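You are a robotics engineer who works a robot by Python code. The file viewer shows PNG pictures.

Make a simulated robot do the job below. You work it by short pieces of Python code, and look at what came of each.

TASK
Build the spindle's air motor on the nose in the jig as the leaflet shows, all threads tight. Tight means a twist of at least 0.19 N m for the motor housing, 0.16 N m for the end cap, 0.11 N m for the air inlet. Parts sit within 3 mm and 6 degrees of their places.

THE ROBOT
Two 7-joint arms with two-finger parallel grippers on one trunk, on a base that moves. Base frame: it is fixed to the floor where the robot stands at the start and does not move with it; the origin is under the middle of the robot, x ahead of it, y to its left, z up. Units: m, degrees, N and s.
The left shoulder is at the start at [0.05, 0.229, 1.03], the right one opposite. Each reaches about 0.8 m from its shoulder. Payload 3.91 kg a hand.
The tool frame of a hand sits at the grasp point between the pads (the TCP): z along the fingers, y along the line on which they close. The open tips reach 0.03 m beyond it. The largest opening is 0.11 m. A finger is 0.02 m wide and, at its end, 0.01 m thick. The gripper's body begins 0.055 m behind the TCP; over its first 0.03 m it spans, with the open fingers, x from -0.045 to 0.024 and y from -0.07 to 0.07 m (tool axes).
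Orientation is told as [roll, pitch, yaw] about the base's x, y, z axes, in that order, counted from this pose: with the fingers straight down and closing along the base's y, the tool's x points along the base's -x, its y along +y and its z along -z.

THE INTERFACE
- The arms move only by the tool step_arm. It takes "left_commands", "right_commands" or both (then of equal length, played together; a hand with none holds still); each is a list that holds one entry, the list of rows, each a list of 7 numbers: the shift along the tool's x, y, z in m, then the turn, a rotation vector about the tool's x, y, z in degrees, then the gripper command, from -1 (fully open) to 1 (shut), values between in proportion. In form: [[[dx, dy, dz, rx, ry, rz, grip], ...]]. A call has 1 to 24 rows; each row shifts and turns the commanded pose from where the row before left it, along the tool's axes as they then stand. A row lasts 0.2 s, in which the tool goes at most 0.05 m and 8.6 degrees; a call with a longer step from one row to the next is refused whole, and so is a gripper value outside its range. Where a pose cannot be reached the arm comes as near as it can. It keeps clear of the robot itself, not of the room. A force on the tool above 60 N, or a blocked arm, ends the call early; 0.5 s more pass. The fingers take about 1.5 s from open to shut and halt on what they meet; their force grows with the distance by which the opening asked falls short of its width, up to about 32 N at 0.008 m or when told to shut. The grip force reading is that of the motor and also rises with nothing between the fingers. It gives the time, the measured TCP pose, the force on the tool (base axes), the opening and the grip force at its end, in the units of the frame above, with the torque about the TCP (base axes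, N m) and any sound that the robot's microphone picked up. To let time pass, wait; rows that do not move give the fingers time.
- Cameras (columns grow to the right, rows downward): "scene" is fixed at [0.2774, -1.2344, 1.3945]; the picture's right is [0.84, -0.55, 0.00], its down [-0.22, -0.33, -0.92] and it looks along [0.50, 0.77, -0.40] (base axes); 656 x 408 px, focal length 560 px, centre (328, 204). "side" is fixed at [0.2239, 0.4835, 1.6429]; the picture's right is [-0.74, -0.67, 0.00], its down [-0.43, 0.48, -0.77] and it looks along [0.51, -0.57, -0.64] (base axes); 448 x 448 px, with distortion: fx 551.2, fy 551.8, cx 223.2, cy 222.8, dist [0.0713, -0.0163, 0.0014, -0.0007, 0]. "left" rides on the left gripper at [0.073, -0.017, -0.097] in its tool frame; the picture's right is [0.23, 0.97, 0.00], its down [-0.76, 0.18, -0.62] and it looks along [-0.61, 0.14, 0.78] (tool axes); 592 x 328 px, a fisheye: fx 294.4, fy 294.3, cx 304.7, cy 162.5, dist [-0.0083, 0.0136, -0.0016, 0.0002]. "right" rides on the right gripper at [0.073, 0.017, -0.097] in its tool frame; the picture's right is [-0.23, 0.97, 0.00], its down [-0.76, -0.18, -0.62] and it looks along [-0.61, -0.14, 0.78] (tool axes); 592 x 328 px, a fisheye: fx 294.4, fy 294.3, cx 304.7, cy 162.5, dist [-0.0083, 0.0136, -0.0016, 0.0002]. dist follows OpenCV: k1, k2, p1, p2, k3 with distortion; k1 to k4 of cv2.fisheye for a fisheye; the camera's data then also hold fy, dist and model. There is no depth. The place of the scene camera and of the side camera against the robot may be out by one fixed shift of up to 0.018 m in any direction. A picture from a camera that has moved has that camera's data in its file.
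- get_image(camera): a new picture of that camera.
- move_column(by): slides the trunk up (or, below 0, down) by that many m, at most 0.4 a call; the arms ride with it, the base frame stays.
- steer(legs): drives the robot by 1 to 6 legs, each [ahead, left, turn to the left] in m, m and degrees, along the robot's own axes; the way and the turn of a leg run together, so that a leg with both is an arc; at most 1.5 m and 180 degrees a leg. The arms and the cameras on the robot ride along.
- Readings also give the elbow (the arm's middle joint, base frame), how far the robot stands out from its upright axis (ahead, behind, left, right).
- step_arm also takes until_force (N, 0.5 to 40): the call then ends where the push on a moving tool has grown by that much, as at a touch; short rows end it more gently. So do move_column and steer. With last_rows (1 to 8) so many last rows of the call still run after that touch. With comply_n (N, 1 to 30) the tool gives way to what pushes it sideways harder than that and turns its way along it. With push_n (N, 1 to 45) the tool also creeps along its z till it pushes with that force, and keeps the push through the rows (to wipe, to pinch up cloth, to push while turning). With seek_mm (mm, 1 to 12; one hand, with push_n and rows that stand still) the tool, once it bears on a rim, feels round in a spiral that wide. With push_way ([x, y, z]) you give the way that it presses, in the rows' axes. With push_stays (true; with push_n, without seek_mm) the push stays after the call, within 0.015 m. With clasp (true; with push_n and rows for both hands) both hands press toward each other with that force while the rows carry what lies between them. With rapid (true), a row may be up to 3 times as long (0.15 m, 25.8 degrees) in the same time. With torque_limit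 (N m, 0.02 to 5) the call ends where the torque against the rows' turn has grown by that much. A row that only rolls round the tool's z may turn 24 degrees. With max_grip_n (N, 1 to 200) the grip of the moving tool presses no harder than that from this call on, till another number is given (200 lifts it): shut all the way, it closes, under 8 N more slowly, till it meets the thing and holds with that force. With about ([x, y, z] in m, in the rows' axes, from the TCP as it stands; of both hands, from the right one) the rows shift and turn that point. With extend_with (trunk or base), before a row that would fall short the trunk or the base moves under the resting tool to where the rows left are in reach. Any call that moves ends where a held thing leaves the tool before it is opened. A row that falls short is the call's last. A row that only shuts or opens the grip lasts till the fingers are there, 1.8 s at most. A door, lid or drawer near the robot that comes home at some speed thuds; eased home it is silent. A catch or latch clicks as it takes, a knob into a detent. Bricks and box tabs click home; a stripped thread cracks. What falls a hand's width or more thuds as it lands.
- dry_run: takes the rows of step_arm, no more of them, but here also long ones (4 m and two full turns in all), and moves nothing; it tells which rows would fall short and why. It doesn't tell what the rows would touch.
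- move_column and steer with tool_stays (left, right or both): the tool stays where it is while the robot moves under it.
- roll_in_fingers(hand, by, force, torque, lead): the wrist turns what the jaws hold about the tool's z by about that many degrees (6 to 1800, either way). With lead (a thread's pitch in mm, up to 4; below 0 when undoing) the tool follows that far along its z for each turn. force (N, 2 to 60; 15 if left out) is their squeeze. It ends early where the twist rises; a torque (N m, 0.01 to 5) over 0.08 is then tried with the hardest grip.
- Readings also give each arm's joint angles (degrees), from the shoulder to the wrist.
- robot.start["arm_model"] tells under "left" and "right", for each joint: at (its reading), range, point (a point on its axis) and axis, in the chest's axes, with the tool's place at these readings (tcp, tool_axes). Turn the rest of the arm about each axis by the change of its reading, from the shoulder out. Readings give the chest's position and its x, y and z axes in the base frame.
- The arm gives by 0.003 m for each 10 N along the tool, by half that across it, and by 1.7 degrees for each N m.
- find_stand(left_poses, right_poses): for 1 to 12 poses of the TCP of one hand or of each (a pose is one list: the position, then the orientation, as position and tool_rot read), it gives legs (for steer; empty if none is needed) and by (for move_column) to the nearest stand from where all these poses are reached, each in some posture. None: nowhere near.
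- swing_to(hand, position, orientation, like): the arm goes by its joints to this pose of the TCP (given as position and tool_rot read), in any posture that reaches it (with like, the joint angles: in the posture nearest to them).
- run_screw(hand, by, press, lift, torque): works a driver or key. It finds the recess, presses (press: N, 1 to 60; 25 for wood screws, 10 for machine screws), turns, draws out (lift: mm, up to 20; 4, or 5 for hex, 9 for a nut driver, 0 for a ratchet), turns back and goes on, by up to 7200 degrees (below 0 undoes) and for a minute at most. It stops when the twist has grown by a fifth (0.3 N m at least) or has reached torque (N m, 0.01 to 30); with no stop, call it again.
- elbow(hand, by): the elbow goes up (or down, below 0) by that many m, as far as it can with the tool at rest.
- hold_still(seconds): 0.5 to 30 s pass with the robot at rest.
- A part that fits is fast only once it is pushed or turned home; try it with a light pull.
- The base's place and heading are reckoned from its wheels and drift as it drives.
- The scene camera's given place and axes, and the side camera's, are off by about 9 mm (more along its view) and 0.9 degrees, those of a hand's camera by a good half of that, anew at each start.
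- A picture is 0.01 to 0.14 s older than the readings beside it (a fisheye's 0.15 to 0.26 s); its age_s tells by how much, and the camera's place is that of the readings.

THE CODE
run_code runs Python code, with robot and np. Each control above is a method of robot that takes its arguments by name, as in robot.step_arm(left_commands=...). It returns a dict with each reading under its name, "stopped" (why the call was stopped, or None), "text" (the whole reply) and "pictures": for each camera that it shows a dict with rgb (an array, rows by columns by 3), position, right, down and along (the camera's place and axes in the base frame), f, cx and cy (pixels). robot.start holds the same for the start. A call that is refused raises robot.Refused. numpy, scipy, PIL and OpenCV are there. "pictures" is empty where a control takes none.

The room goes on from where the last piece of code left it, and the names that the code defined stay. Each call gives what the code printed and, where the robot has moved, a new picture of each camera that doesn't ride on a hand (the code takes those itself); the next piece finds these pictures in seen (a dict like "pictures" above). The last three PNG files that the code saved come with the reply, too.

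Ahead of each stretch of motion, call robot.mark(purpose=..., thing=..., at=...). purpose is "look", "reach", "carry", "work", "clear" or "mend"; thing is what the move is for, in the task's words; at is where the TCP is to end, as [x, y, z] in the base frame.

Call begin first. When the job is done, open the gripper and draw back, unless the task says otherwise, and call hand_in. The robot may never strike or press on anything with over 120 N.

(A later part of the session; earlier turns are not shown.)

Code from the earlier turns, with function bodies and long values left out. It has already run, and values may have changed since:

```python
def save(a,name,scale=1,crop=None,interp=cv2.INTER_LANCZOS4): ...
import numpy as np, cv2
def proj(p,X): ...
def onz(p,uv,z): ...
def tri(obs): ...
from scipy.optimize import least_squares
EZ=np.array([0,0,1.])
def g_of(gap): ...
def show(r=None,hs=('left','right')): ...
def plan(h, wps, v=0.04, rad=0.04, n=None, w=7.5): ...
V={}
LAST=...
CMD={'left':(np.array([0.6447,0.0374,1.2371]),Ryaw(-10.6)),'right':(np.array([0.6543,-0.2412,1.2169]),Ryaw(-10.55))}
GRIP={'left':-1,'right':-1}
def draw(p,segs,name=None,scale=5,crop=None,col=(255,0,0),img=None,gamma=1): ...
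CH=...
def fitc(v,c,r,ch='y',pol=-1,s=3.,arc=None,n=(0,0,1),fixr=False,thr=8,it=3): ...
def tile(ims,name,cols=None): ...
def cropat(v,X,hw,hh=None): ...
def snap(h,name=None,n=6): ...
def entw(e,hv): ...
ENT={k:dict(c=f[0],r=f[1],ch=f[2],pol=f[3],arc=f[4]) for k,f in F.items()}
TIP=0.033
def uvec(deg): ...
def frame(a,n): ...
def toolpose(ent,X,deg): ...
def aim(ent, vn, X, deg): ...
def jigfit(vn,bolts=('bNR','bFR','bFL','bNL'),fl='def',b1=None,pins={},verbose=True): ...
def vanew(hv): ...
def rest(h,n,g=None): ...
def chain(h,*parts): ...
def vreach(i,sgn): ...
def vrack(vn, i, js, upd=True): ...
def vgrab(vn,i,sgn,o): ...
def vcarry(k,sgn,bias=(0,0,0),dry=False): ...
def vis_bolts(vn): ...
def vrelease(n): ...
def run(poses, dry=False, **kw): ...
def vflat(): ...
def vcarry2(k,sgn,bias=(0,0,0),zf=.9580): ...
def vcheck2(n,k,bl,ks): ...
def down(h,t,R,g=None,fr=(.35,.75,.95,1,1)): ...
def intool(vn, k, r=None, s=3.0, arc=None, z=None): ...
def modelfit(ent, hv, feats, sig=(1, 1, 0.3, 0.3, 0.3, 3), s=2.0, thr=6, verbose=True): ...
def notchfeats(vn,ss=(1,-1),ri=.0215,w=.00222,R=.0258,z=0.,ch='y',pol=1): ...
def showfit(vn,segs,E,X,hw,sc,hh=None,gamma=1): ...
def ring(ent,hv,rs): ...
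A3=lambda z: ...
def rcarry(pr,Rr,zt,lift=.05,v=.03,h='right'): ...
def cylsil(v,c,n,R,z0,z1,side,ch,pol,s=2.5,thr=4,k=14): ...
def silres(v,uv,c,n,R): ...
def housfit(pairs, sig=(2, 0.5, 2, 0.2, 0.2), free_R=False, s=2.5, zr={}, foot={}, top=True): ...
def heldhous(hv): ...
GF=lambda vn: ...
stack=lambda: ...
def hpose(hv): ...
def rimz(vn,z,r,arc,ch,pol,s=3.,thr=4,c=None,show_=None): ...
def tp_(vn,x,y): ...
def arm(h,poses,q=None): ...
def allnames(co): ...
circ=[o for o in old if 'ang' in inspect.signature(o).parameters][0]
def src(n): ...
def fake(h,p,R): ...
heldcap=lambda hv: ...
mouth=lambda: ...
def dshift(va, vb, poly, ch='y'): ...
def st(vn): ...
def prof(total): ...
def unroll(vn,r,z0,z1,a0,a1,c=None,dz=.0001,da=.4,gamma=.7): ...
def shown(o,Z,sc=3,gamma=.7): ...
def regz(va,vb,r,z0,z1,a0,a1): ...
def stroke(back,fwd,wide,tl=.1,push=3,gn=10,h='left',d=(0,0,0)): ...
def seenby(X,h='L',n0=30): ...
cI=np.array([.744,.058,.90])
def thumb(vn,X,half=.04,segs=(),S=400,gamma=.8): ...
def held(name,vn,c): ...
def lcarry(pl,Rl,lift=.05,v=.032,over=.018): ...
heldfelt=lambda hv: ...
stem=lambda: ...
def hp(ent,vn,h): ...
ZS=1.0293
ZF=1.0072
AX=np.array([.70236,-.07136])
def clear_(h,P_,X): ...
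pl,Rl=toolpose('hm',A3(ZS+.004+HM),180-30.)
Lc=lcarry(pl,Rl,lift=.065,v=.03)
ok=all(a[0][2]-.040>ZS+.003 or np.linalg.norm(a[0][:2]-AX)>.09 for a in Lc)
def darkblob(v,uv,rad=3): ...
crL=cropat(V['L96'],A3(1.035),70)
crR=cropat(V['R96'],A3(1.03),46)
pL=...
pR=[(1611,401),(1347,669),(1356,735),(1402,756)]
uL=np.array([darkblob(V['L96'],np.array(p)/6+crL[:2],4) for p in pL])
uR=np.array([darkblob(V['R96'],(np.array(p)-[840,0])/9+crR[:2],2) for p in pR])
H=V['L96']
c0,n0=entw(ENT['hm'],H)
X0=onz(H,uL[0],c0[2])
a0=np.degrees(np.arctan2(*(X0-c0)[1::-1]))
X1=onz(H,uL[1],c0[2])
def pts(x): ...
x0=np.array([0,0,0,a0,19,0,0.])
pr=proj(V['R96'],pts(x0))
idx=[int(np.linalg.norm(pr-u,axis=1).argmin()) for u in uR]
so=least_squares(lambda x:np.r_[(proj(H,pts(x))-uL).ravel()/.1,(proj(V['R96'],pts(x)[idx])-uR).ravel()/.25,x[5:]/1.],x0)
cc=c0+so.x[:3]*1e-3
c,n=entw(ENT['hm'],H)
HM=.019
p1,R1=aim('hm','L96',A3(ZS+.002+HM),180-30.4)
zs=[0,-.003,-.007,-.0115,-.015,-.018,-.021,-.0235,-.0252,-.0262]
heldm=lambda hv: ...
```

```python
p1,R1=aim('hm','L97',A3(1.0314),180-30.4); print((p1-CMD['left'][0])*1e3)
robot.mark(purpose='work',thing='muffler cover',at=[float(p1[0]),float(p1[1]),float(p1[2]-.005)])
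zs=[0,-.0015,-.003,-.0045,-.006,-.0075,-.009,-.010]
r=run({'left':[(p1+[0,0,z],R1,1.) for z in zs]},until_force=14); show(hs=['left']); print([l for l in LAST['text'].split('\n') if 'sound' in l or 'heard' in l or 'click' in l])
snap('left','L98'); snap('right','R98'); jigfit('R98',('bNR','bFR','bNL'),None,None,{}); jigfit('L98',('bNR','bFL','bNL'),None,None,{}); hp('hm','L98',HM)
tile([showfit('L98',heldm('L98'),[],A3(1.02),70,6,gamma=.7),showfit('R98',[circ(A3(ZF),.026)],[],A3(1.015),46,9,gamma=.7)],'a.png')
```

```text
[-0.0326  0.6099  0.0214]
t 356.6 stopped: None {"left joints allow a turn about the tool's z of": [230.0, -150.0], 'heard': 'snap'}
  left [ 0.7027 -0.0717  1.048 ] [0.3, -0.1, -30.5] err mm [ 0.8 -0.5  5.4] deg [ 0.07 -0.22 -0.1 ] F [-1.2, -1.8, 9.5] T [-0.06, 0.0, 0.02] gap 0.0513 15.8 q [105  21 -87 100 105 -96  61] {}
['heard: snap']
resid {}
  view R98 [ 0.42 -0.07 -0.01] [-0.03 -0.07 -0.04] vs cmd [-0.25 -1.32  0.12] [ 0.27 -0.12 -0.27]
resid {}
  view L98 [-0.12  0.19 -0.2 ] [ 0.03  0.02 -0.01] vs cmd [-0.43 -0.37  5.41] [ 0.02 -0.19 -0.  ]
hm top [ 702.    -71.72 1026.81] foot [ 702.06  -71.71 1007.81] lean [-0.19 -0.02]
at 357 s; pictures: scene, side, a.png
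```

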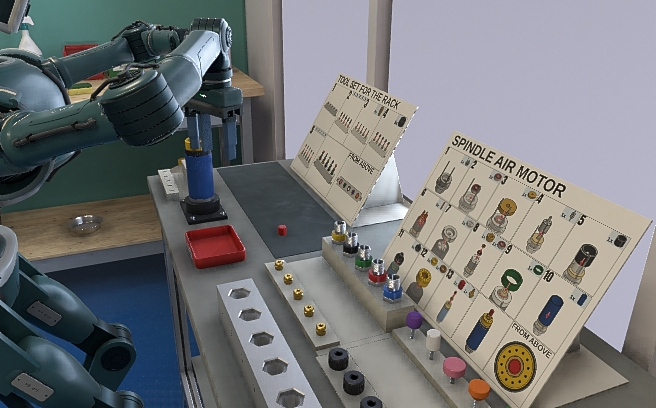

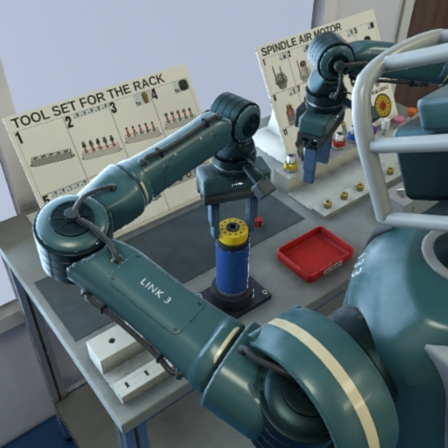

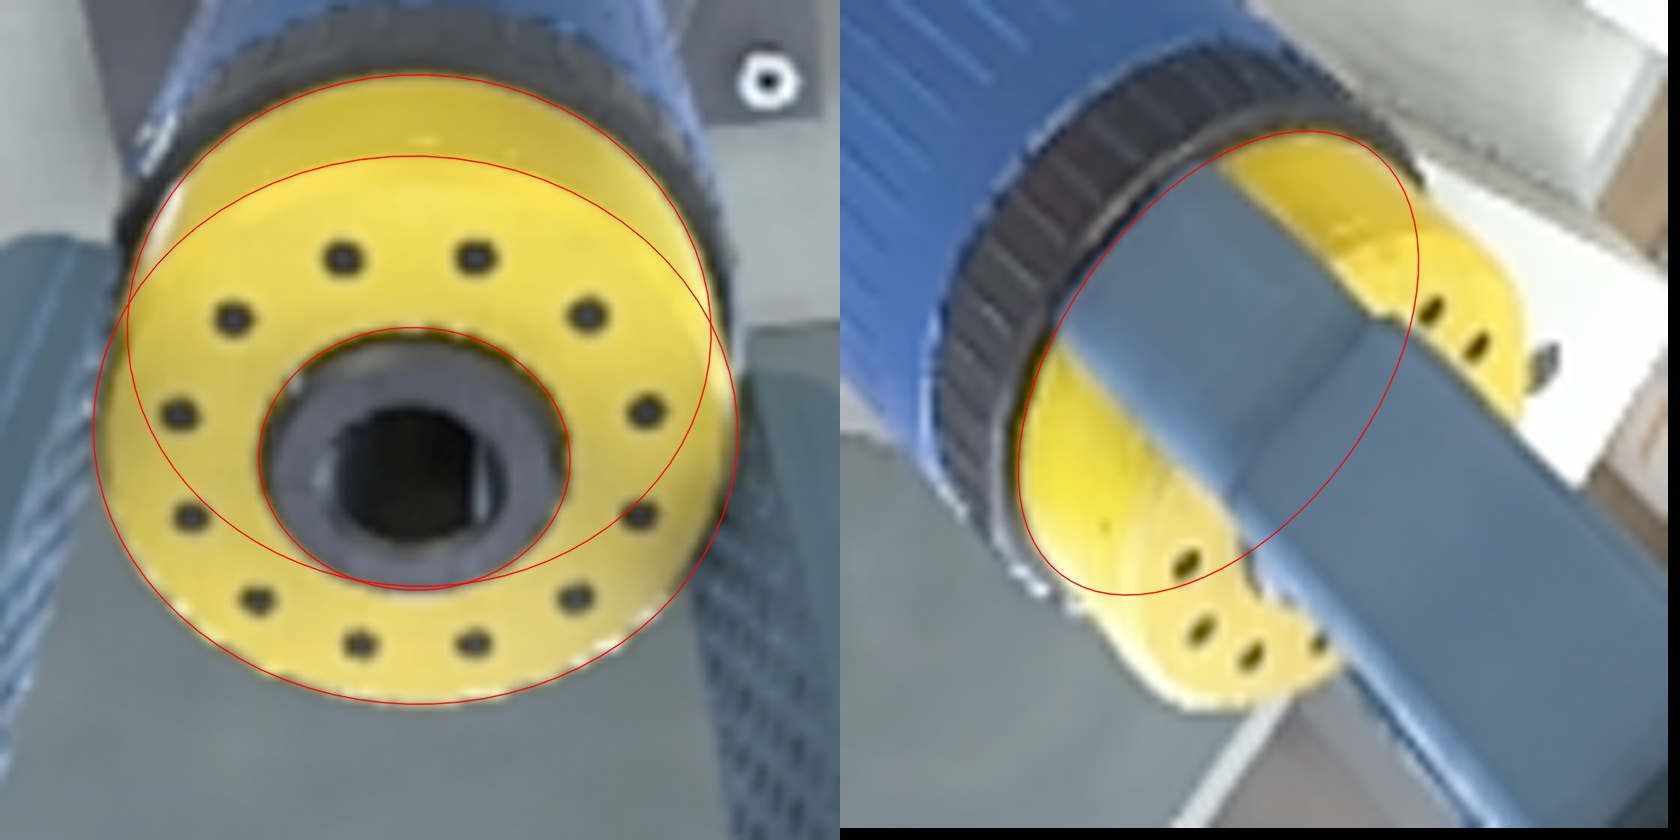

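```python
print(LAST['left_ft_force'])
vs=['L23','L12','L21','L22','L29','L38','L26','L61','L75','L83','L87','L98']
tile([thumb(vn,cI,half=.03,S=400) for vn in vs],'a.png',4)
save(V['L98']['rgb'],'b.png',2)
```

```text
[-1.2, -1.8, 9.5]
at 357 s; pictures: a.png, b.png
```

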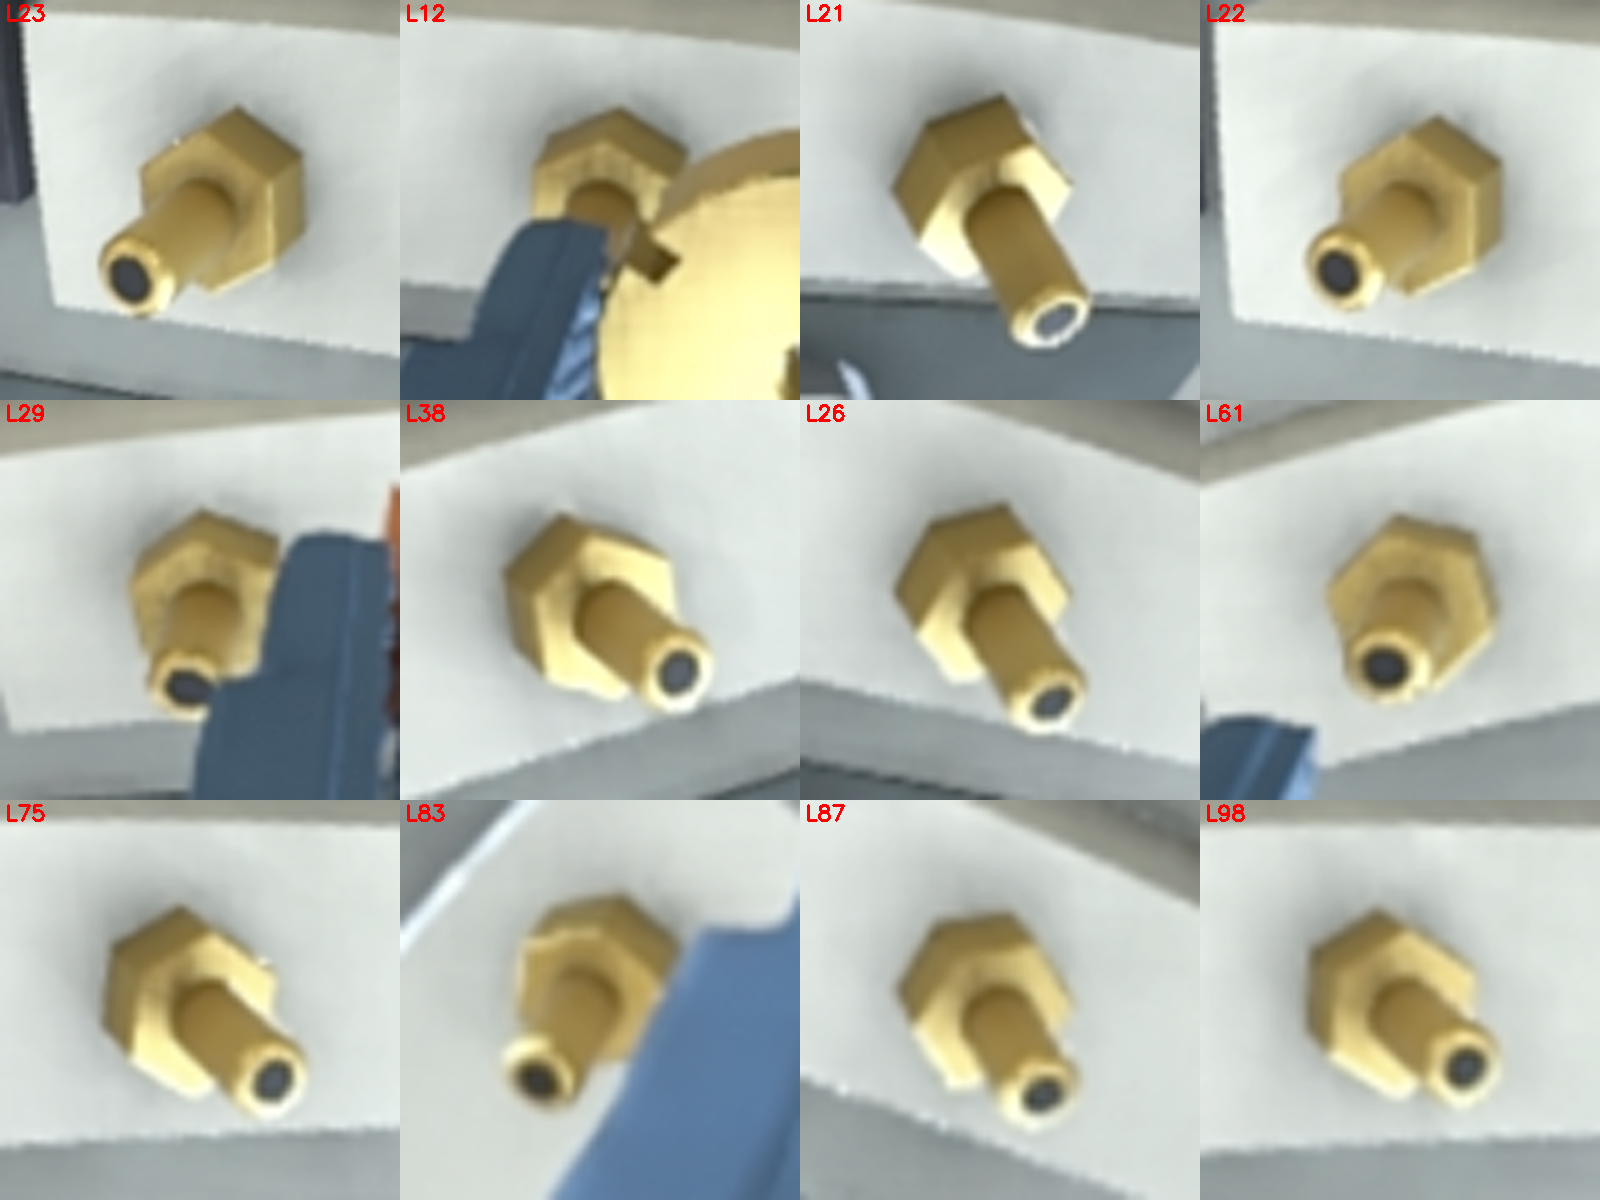

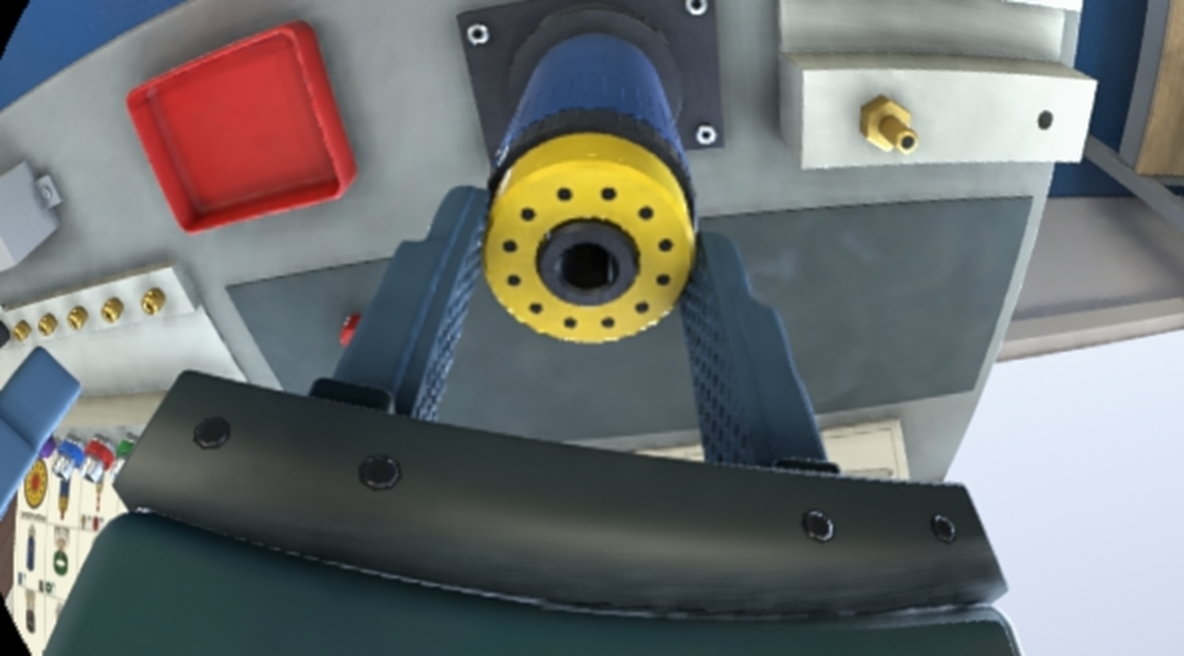

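```python
def tpx(vn,x,y,X=cI,half=.03,S=400):
    v=V[vn]; hw=int(np.clip(half/np.linalg.norm(v['position']-X)*294,12,100)); cr=cropat(v,X,hw); x%=S; y%=S
    return v,np.array([cr[0]+(x+.5)*2*hw/S-.5,cr[1]+(y+.5)*2*hw/S-.5])
tipI,res=tri([tpx('L23',128,279),tpx('L21',1054,320),tpx('L22',1336,272),tpx('L38',679,671),tpx('L26',1051,701),tpx('L61',1381,667),tpx('L75',273,1080),tpx('L87',1045,1095),tpx('L98',1465,1068)]); print(tipI,res)
def hexm(x):
    # x: cx, cy, z of foot, z of hex top, z of tip (mm), angle of a flat's normal, half across flats, r of spigot
    c=x[:2]*1e-3; A=np.radians(x[5]+30+60*np.arange(7)); Rr=x[6]*1e-3/np.cos(np.pi/6); ring_=np.c_[c[0]+Rr*np.cos(A),c[1]+Rr*np.sin(A)]
    lo=np.c_[ring_,np.full(7,x[2]*1e-3)]; hi=np.c_[ring_,np.full(7,x[3]*1e-3)]
    return lo,hi,[lo,hi]+[np.array([a,b]) for a,b in zip(lo[:6],hi[:6])]+[circ(np.r_[c,x[3]*1e-3],x[7]*1e-3),circ(np.r_[c,x[4]*1e-3-.001],x[7]*1e-3),np.r_[c,x[4]*1e-3]]
obs=[('L23',238,103,0),('L23',304,152,0),('L23',305,231,0),('L23',273,263,1),('L23',139,171,1),('L23',273,181,1),('L23',212,294,1),('L21',1003,92,0),('L21',927,123,0),('L21',892,189,0),('L21',1074,187,1),('L21',917,238,1),('L21',1030,143,1),
('L22',1438,114,0),('L22',1501,158,0),('L22',1503,237,0),('L22',1408,297,1),('L22',1340,173,1),('L38',566,510,0),('L38',503,570,0),('L38',667,554,1),('L38',544,682,1),('L26',1006,502,0),('L26',932,523,0),('L26',894,591,0),('L26',1074,596,1),('L26',915,629,1),('L61',1399,512,0),('L61',1475,532,0),('L61',1325,596,1),('L61',1499,622,1),('L75',181,905,0),('L75',112,944,0),('L75',102,1020,0),('L98',1378,906,0),('L98',1310,946,0),('L98',1308,1023,0),('L98',1474,973,1)]
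O=[(tpx(a,b,c),d) for a,b,c,d in obs]
def f(x):
    lo,hi,_=hexm(x); r=[]
    for (v,uv),k in O:
        d=proj(v,(lo,hi)[k][:6])-uv; r+=list(d[np.linalg.norm(d,axis=1).argmin()])
    return np.r_[r,x[4]-tipI[2]*1e3,x[7]-6.3]
best=min((least_squares(f,np.r_[tipI[:2]*1e3,tipI[2]*1e3-30,tipI[2]*1e3-22,tipI[2]*1e3,a,11,6.3],loss='soft_l1',f_scale=.4) for a in(0,15,30,45)),key=lambda s:s.cost); xI=best.x; print(np.round(xI,2),np.std(best.fun))
tile([thumb(vn,cI,half=.03,S=450,segs=hexm(xI)[2]) for vn in('L23','L21','L22','L38','L26','L61','L75','L98')],'a.png',4)
```

```text
[0.746  0.0578 0.9202] [array([-0.4, -0.1]), array([0.6, 0.1]), array([ 0.3, -0.7]), array([-0.2,  0.2]), array([0.2, 0.5]), array([0.5, 0.1]), array([-0.1,  0.3]), array([-0.5, -0.2]), array([-0.1, -0.2])]
[746.17  58.16 889.11 899.66 920.23 -40.36  10.89   6.3 ] 0.541469603109669
at 357 s; pictures: a.png
```

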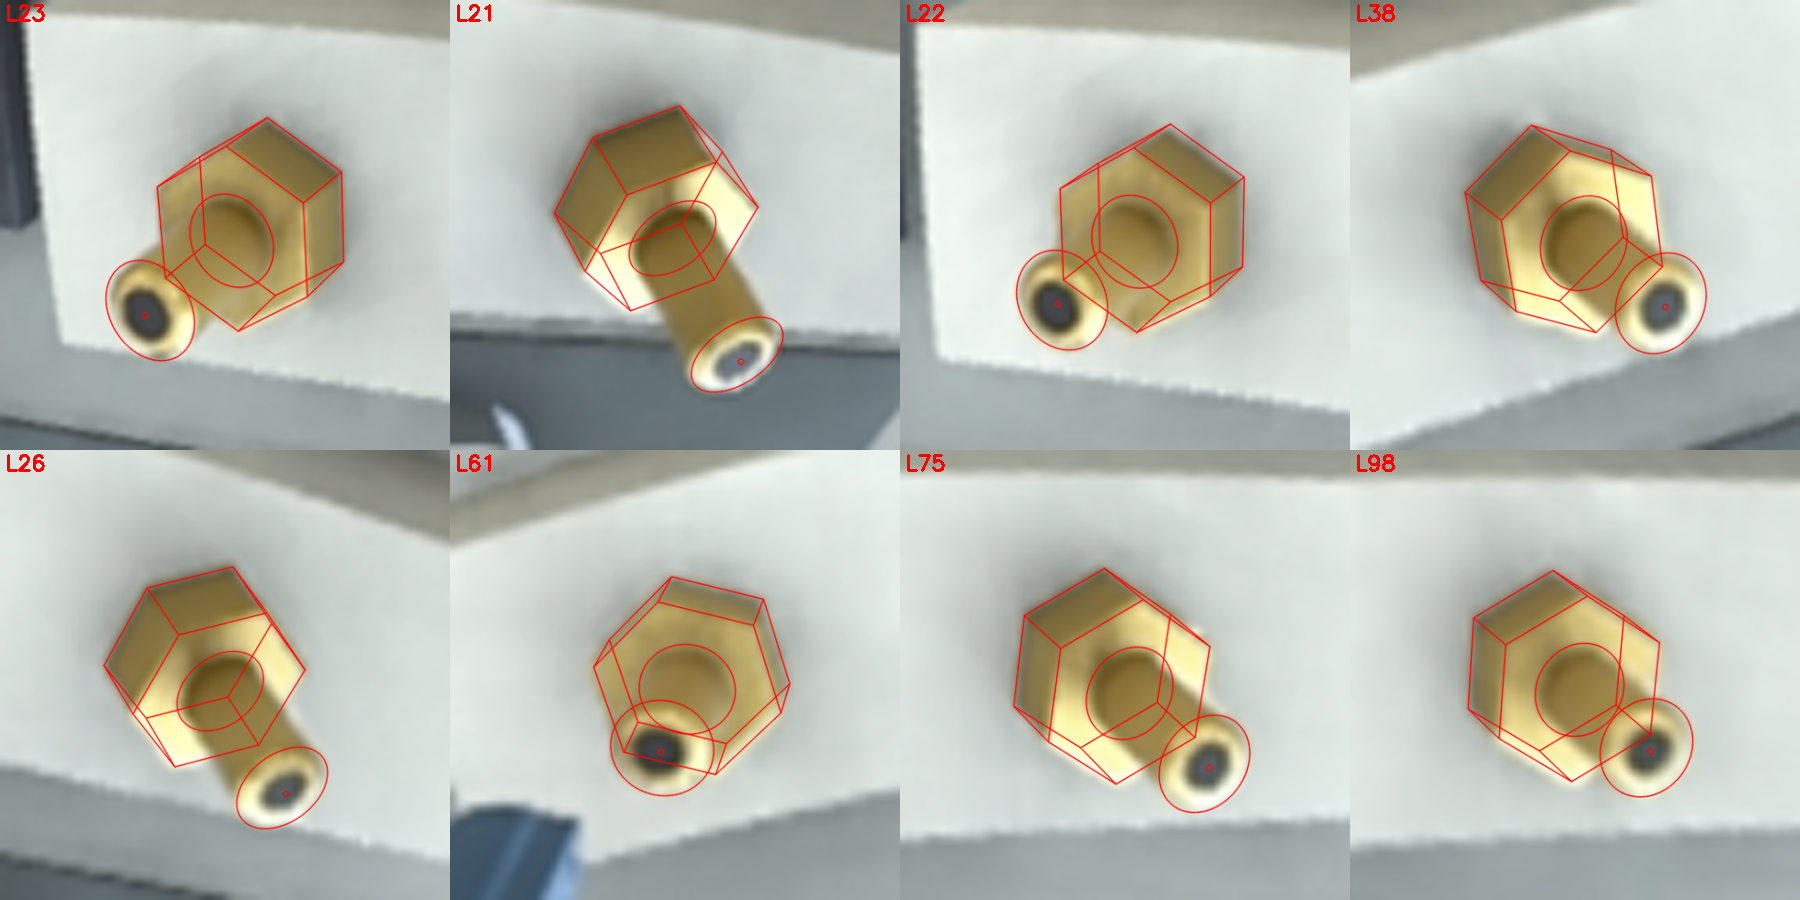

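```python
yaw_=lambda R:round(float((np.degrees(np.arctan2(R[1,0],R[0,0])))%360-180),1)
print([(vn,np.round(V[vn]['tp'],3).tolist(),yaw_(V[vn]['tR']),int(V[vn]['q'][6])) for vn in ('R63','R64','R65','R66','R67','R68','R69','R70','R71','R72','R73')])
cR=ENT['redcap']['c']; print(seenby(cR,'R')[:12])
vs=[x[1] for x in seenby(cR,'R')[:6]]+['R77','R98']
tile([thumb(vn,cR,half=.025,S=400,segs=[circ(cR,.0086),circ(np.r_[cR[:2],.849],.0086)]) for vn in vs],'a.png',4)
save(V['R98']['rgb'],'b.png',2)
print(tri([(V['R77'],np.array([301,450])/2)]+[(V['R77'],np.array([301,450])/2)])[0] if 0 else onz(V['R77'],np.array([301,450])/2,.93))
```

```text
[('R63', [0.703, -0.071, 1.001], 0.2, -108), ('R64', [0.802, -0.218, 0.901], -0.2, -135), ('R65', [0.803, -0.218, 0.884], -0.1, -135), ('R66', [0.803, -0.218, 0.884], -0.1, -135), ('R67', [0.703, -0.071, 1.019], 0.2, -108), ('R68', [0.703, -0.07, 1.005], 0.2, -108), ('R69', [0.874, -0.257, 0.907], -7.8, -147), ('R70', [0.875, -0.257, 0.888], -8.4, -146), ('R71', [0.875, -0.258, 0.887], -8.3, -146), ('R72', [0.703, -0.07, 1.009], -0.2, -108), ('R73', [0.702, -0.071, 1.006], 0.2, -108)]
[(0.144, 'R65', [191, 162]), (0.144, 'R66', [191, 162]), (0.157, 'R64', [203, 143]), (0.236, 'R17', [184, 175]), (0.249, 'R56', [61, 181]), (0.268, 'R2', [346, 67]), (0.298, 'R16', [61, 162]), (0.3, 'R19', [288, 206]), (0.3, 'R20', [288, 206]), (0.3, 'R21', [288, 207]), (0.3, 'R22', [288, 207]), (0.3, 'R24', [288, 206])]
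[ 0.8386 -0.4374  0.93  ]
at 357 s; pictures: a.png, b.png
```

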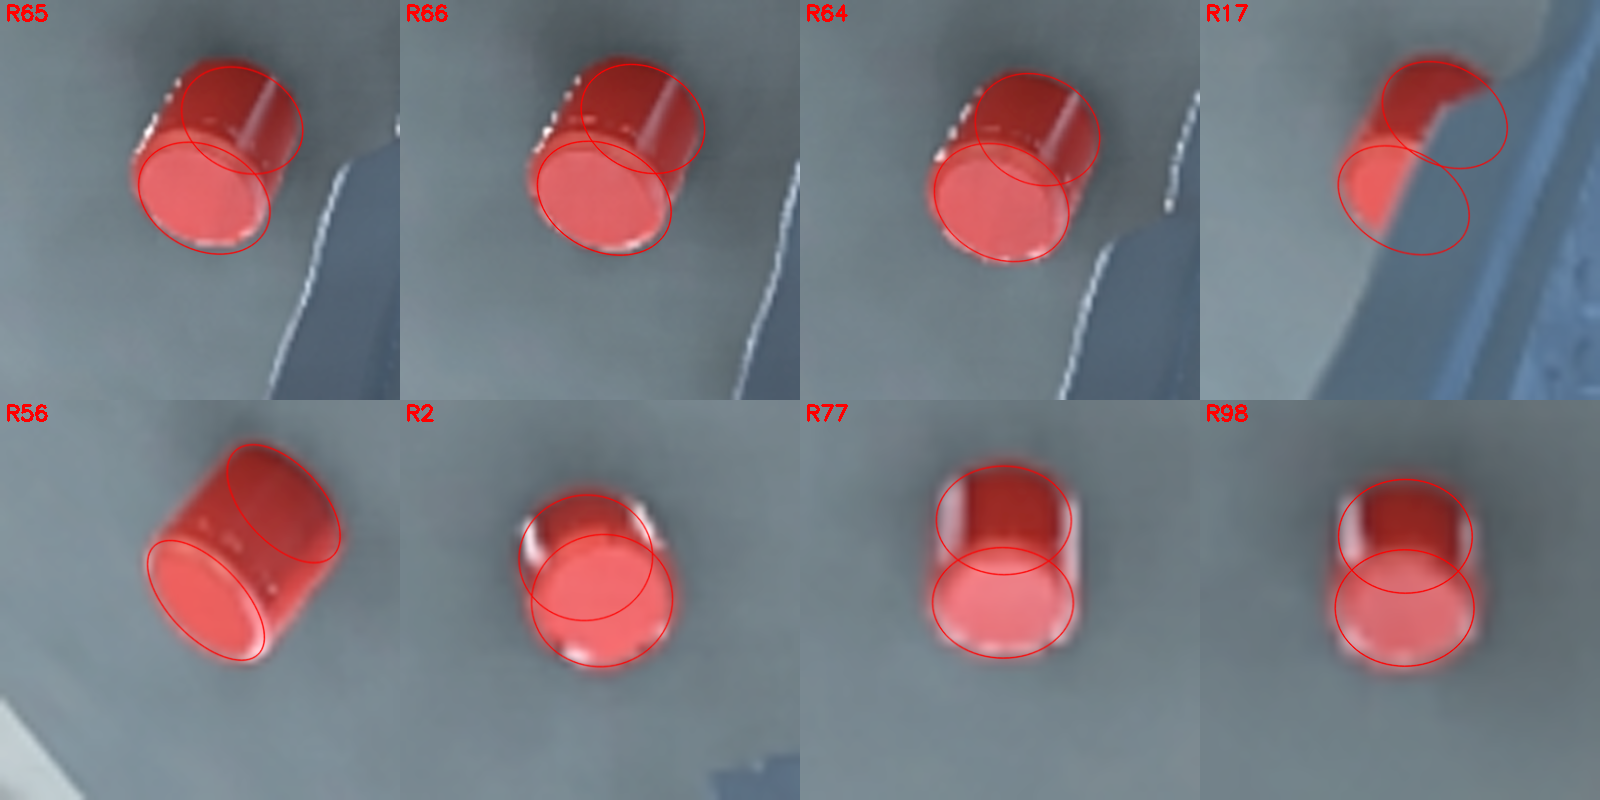

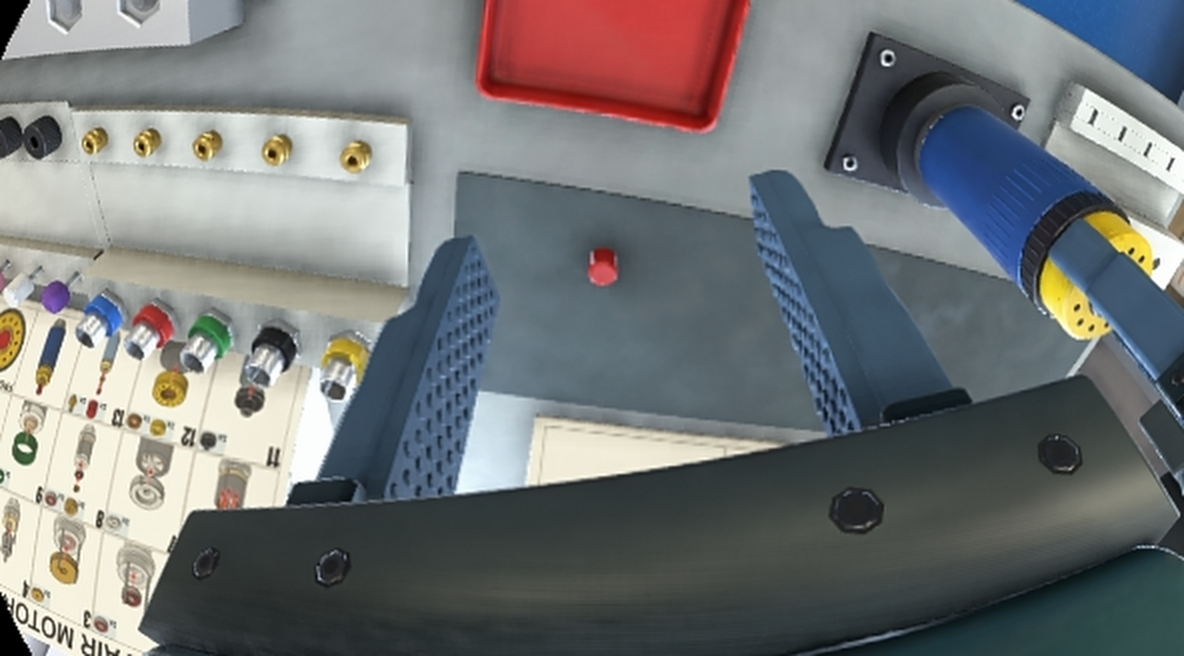

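```python
cI=np.array([.74615,.0581,.8997]); ZT=1.0293
q=CMD['left'][0].copy(); q[2]+=.005; hi_=cI+[0,0,TIP+.009]
Li=chain('left',lambda:[(q,CMD['left'][1],1.)],lambda:rest('left',1,g_of(.062)),lambda:plan('left',[(q+[0,0,.024],None,None),(np.r_[(q*.55+hi_*.45)[:2],1.074],-18,.036),(np.r_[hi_[:2],1.04],-10.4,None),(hi_,None,None)],v=.024,rad=[.012,.04,.04]))
Li=Li+[Li[-1]]*2
for p,R,g_ in Li:
    d=R.T@(A3(ZT)-p); print(np.round(d*1e3).astype(int),round(g_,2),end=' | ')
hr=cR+[0,0,TIP+.010]; qr=CMD['right'][0].copy()
Rr_=chain('right',lambda:rest('right',2),lambda:plan('right',[(np.r_[(qr*.25+hr*.75)[:2],1.0],10,.033),(hr+[0,0,.03],8,None),(hr,None,None)],rad=[.06,.02],n=len(Li)-4)); Rr_+= [Rr_[-1]]*2
print(len(Li),len(Rr_)); run({'left':list(Li),'right':list(Rr_)},dry=True)
print(clear_('left',Li,A3(ZT))); print([ (np.round(q_).astype(int).tolist()) for q_,_ in arm('right',Rr_)][::4])
```

```text
[ 0  0 18] 1.0 | [ 0  0 18] -0.13 | [-1  0 30] -0.13 | [ -2 -12  43] 0.35 | [ -3 -34  44] 0.35 | [ -1 -56  42] 0.35 | [  3 -77  36] 0.35 | [  7 -97  29] 0.35 | [  12 -115   18] 0.35 | [  19 -128    1] 0.35 | [  20 -135  -19] 0.35 | [  20 -135  -41] 0.35 | [  20 -135  -63] 0.35 | [  20 -135  -79] 0.35 | [  20 -135  -88] 0.35 | [  20 -135  -88] 0.35 | [  20 -135  -88] 0.35 | 17 17
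every row is in reach
[0.153, 0.153, 0.165, 0.178, 0.182, 0.185, 0.188, 0.19, 0.192, 0.188, 0.179, 0.166, 0.155, 0.148, 0.145, 0.145, 0.145]
[[113, 44, -91, 106, -70, 99, -140], [109, 40, -93, 100, -74, 96, -143], [102, 34, -97, 88, -80, 91, -147], [95, 29, -100, 78, -84, 84, -150], [93, 29, -101, 77, -85, 82, -150]]
at 357 s; pictures: scene, side
```

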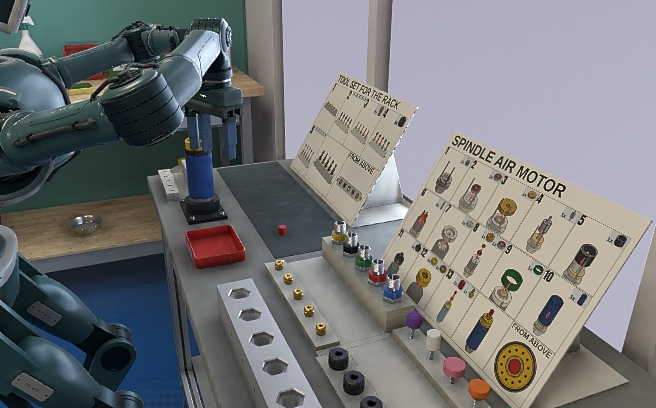

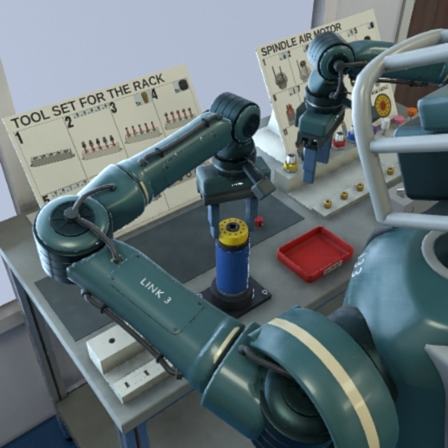

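```python
Li=chain('left',lambda:[(q,CMD['left'][1],1.)],lambda:rest('left',1,g_of(.062)),lambda:[(q+[0,0,.012],CMD['left'][1],GRIP['left'])],lambda:plan('left',[(q+[0,0,.028],None,None),(np.r_[(q*.55+hi_*.45)[:2],1.077],-18,.036),(np.r_[hi_[:2],1.04],-10.4,None),(hi_,None,None)],v=.024,rad=[.010,.04,.04]))
Li=[(p,R,g_ if i>5 or i==0 else g_of(.062)) for i,(p,R,g_) in enumerate(Li)]; Li=Li+[Li[-1]]*2
for p,R,g_ in Li[:9]:
    d=R.T@(A3(ZT)-p); print(np.round(d*1e3).astype(int),round(g_,2),end=' | ')
Rr_=chain('right',lambda:rest('right',2),lambda:plan('right',[(np.r_[(qr*.25+hr*.75)[:2],1.0],12,.033),(hr+[0,0,.03],12,None),(hr,None,None)],rad=[.06,.02],n=len(Li)-4)); Rr_+= [Rr_[-1]]*2
robot.mark(purpose='reach',thing='air inlet',at=[float(cI[0]),float(cI[1]),.925])
r=run({'left':list(Li),'right':list(Rr_)}); show()
vl=snap('left','L99'); vr=snap('right','R99')
tile([draw(vl,hexm(xI)[2],None,9,cropat(vl,cI,50)),draw(vr,[circ(cR,.009),circ(np.r_[cR[:2],.849],.009)],None,11,cropat(vr,cR,40))],'a.png'); save(vl['rgb'],'b.png',2)
```

```text
[ 0  0 18] 1.0 | [ 0  0 18] -0.13 | [-1  0 30] -0.13 | [-1 -2 43] -0.13 | [ -3 -21  47] -0.13 | [ -3 -44  46] -0.13 | [  1 -67  42] 0.35 | [  5 -89  34] 0.35 | [  11 -109   23] 0.35 | t 360.7 stopped: None {"left joints allow a turn about the tool's z of": [230.0, -100.0], "right joints allow a turn about the tool's z of": [340.0, -10.0]}
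  left [0.7447 0.0573 0.9414] [0.1, -0.1, -10.3] err mm [-1.4 -0.8 -0.3] deg [ 0.08 -0.12  0.1 ] F [-0.2, -1.0, -0.2] T [0.01, -0.01, 0.0] gap 0.0406 0.1 q [ 95  44 -94 111  93 -88  66] {'left_mean force': [0.03, 0.0, 0.14]}
  right [ 0.8024 -0.2763  0.9089] [0.2, 0.1, 11.8] err mm [-2.2 -1.  -0.1] deg [ 0.18  0.14 -0.2 ] F [-0.6, 0.1, 0.0] T [0.01, 0.01, 0.01] gap 0.0334 0.0 q [  94   29 -101   78  -85   82 -154] {'right_mean force': [-0.21, 0.0, 0.01]}
at 361 s; pictures: scene, side, a.png, b.png
```

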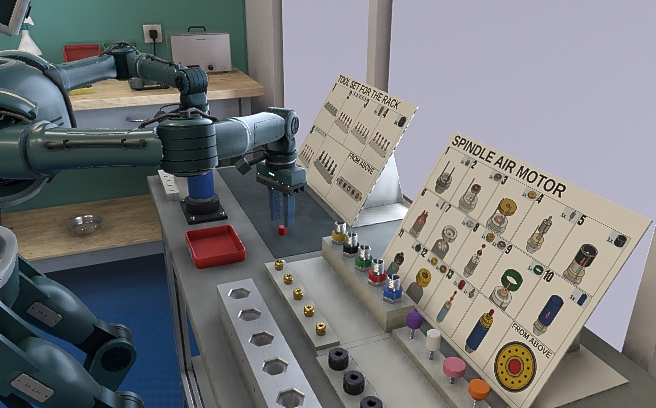

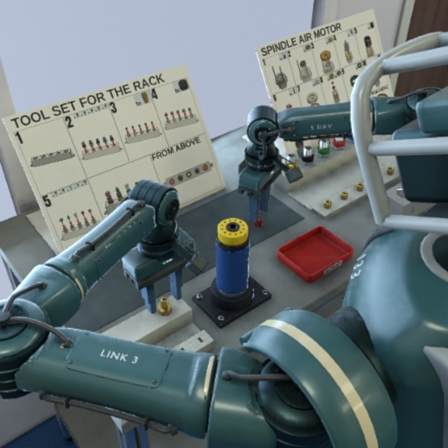

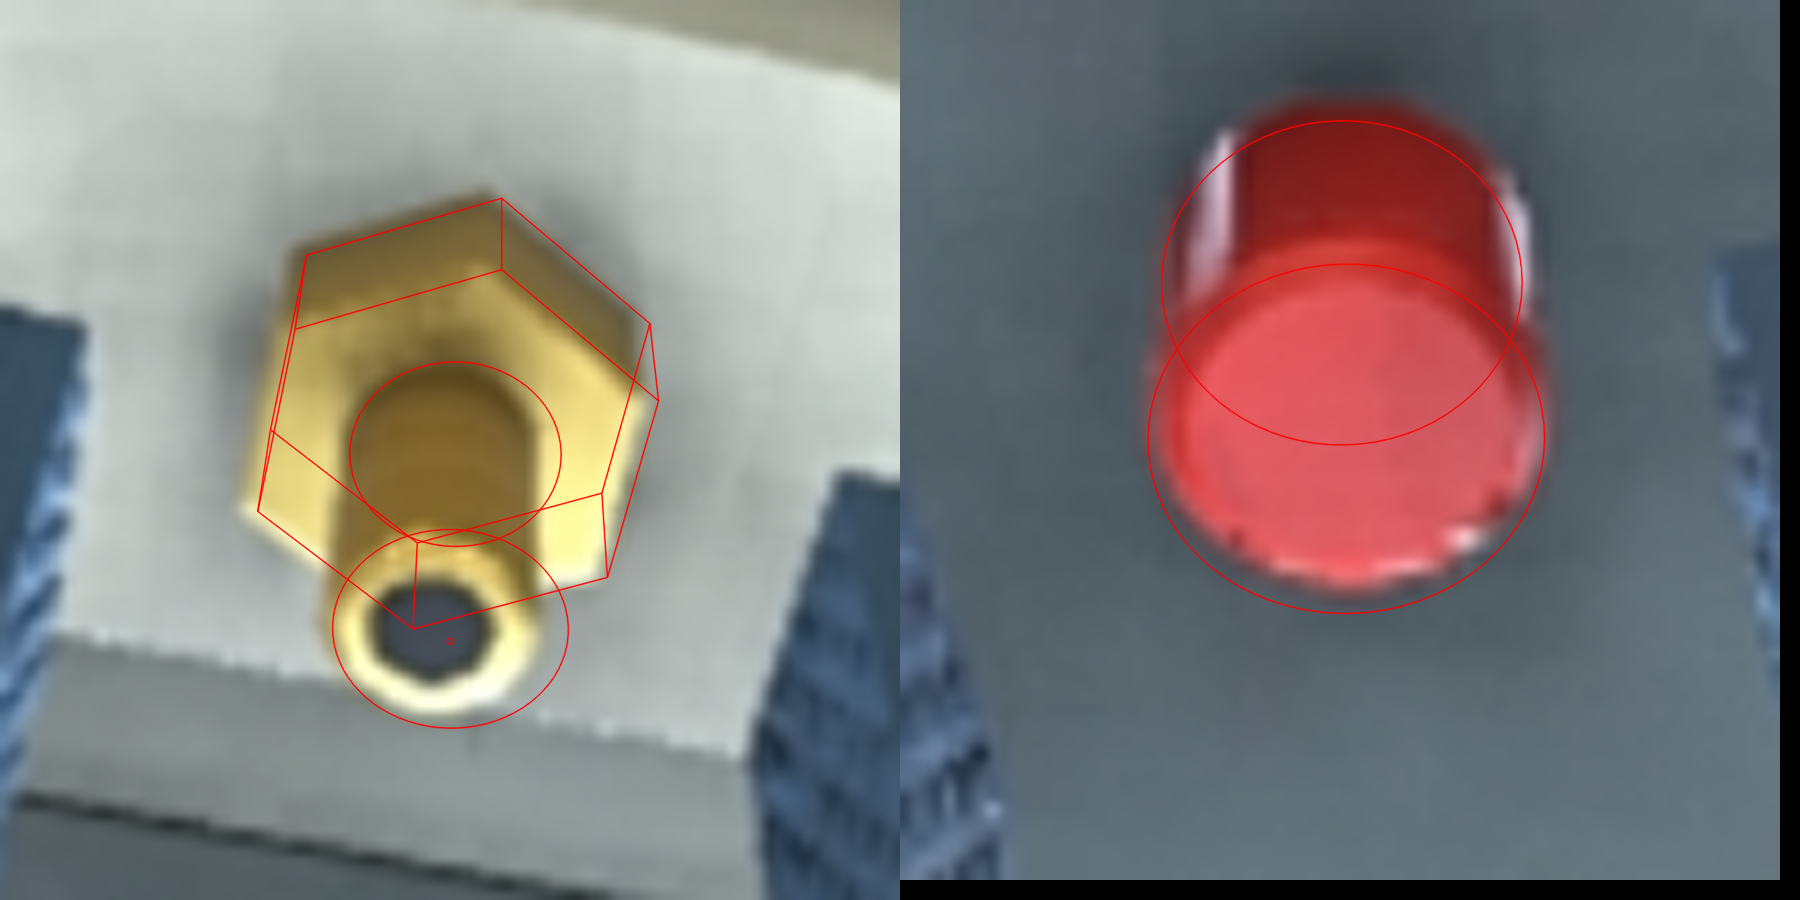

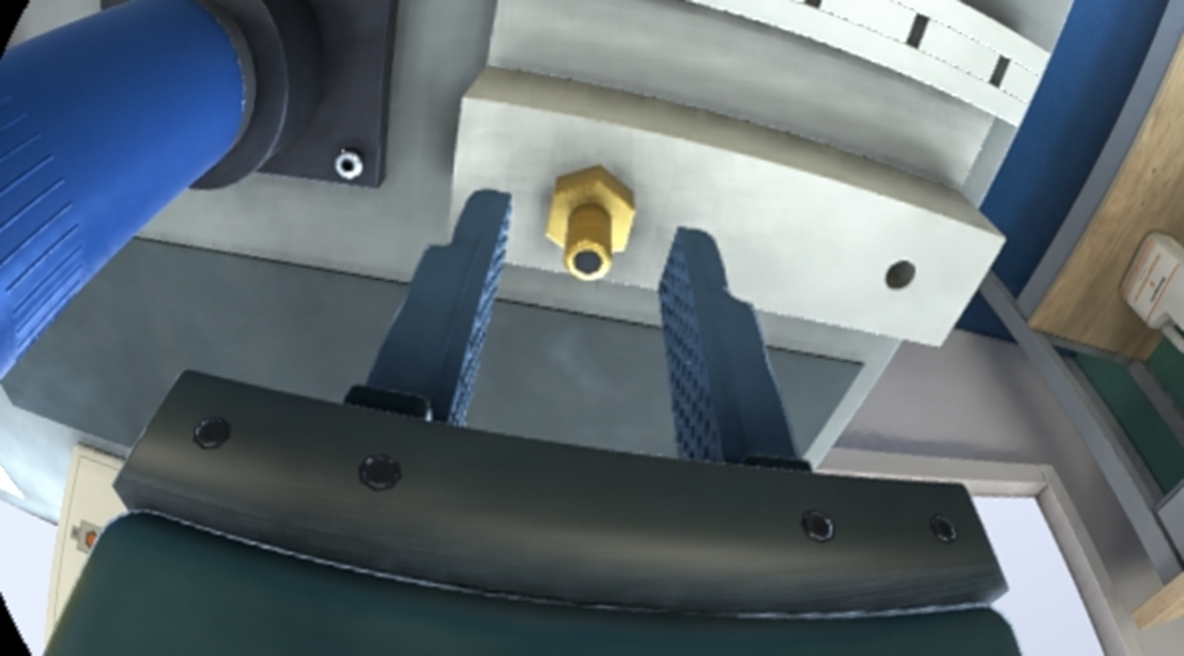

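```python
AF=.011; RC=AF/np.cos(np.pi/6)
def hexfeats(vn,top=(1,2,3,4),low=(0,5)):
    # part frame: x through a corner, origin on the hex's top face
    C=[RC*uvec(60*k) for k in range(7)]; F=[]
    for k in top: F.append((vn,'seg',C[k],C[k+1],uvec(60*k+30),'ye',-1))
    for k in low: F.append((vn,'seg',C[k]-[0,0,.0103],C[k+1]-[0,0,.0103],uvec(60*k+30),'ye',-1))
    return F
def hexsegs(ent,hv):
    e=ENT[ent]; c,n=entw(e,V[hv]); a=V[hv]['tR']@e['a'] if e.get('hand') else e['a']; Fm=frame(a,n); C=np.array([RC*uvec(60*k) for k in range(7)])
    return [C@Fm.T+c,(C-[0,0,.0103])@Fm.T+c,circ(c,.0059,n),circ(c+.0205*n,.0034,n)]
ENT['wi']=dict(c=cI+[-.0005,-.0009,0],n=EZ.copy(),a=uvec(169.6),r=None)
E=modelfit('wi',None,hexfeats('L99',(1,4))+[('L99','rim',(0,0,.0205),.0034,None,'ye',1)],sig=(1,1,.3,.1,.1,3),s=2.5,thr=5)
print(np.degrees(np.arctan2(*ENT['wi']['a'][1::-1])), vl['tR'].T@(ENT['wi']['c']-vl['tp'])*1e3)
res=[]
for z,r_,ch,pol,arc in [(.865,.0091,'r',-1,[(100,260)]),(.849,.0091,'r',-1,[(-60,60)]),(.866,.0075,'g',-1,[(-70,70)])]:
    c_,rr,uv,rms=fitc(vr,np.r_[cR[:2]+[-.0012,0],z],r_,ch,pol,3,arc,thr=4,fixr=r_>.009); print(z,ch,np.round(c_*1e3,2),round(rr*1e3,2),len(uv),round(rms,2),np.round(vr['tR'].T@(c_-vr['tp'])*1e3,2)); res.append(circ(c_,rr))
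tile([showfit('L99',hexsegs('wi','L99'),E,cI,45,10),draw(vr,res,None,11,cropat(vr,cR,40))],'a.png')
```

```text
wi c [746.03  57.24 899.21] dx [ 0.38  0.04 -0.49 -0.07  0.11  0.46] sd [0.13 0.04 0.24 0.09 0.09 0.74] res [('L', 0.01, 0.05), ('L', 0.29, 0.04), ('L', -0.2, 0.05), ('L', -0.2, 0.05), ('L', -0.41, 0.38)]
170.05801445489166 [-0.6892  0.0458 42.172 ]
0.865 r [ 803.44 -275.06  865.  ] 9.1 37 0.22 [-0.98  0.07 44.06]
0.849 r [ 803.68 -275.1   849.  ] 9.1 25 0.2 [-1.23 -0.07 60.06]
0.866 g [ 804.09 -275.01  866.  ] 7.42 28 0.17 [-1.61 -0.01 43.06]
at 361 s; pictures: a.png
```

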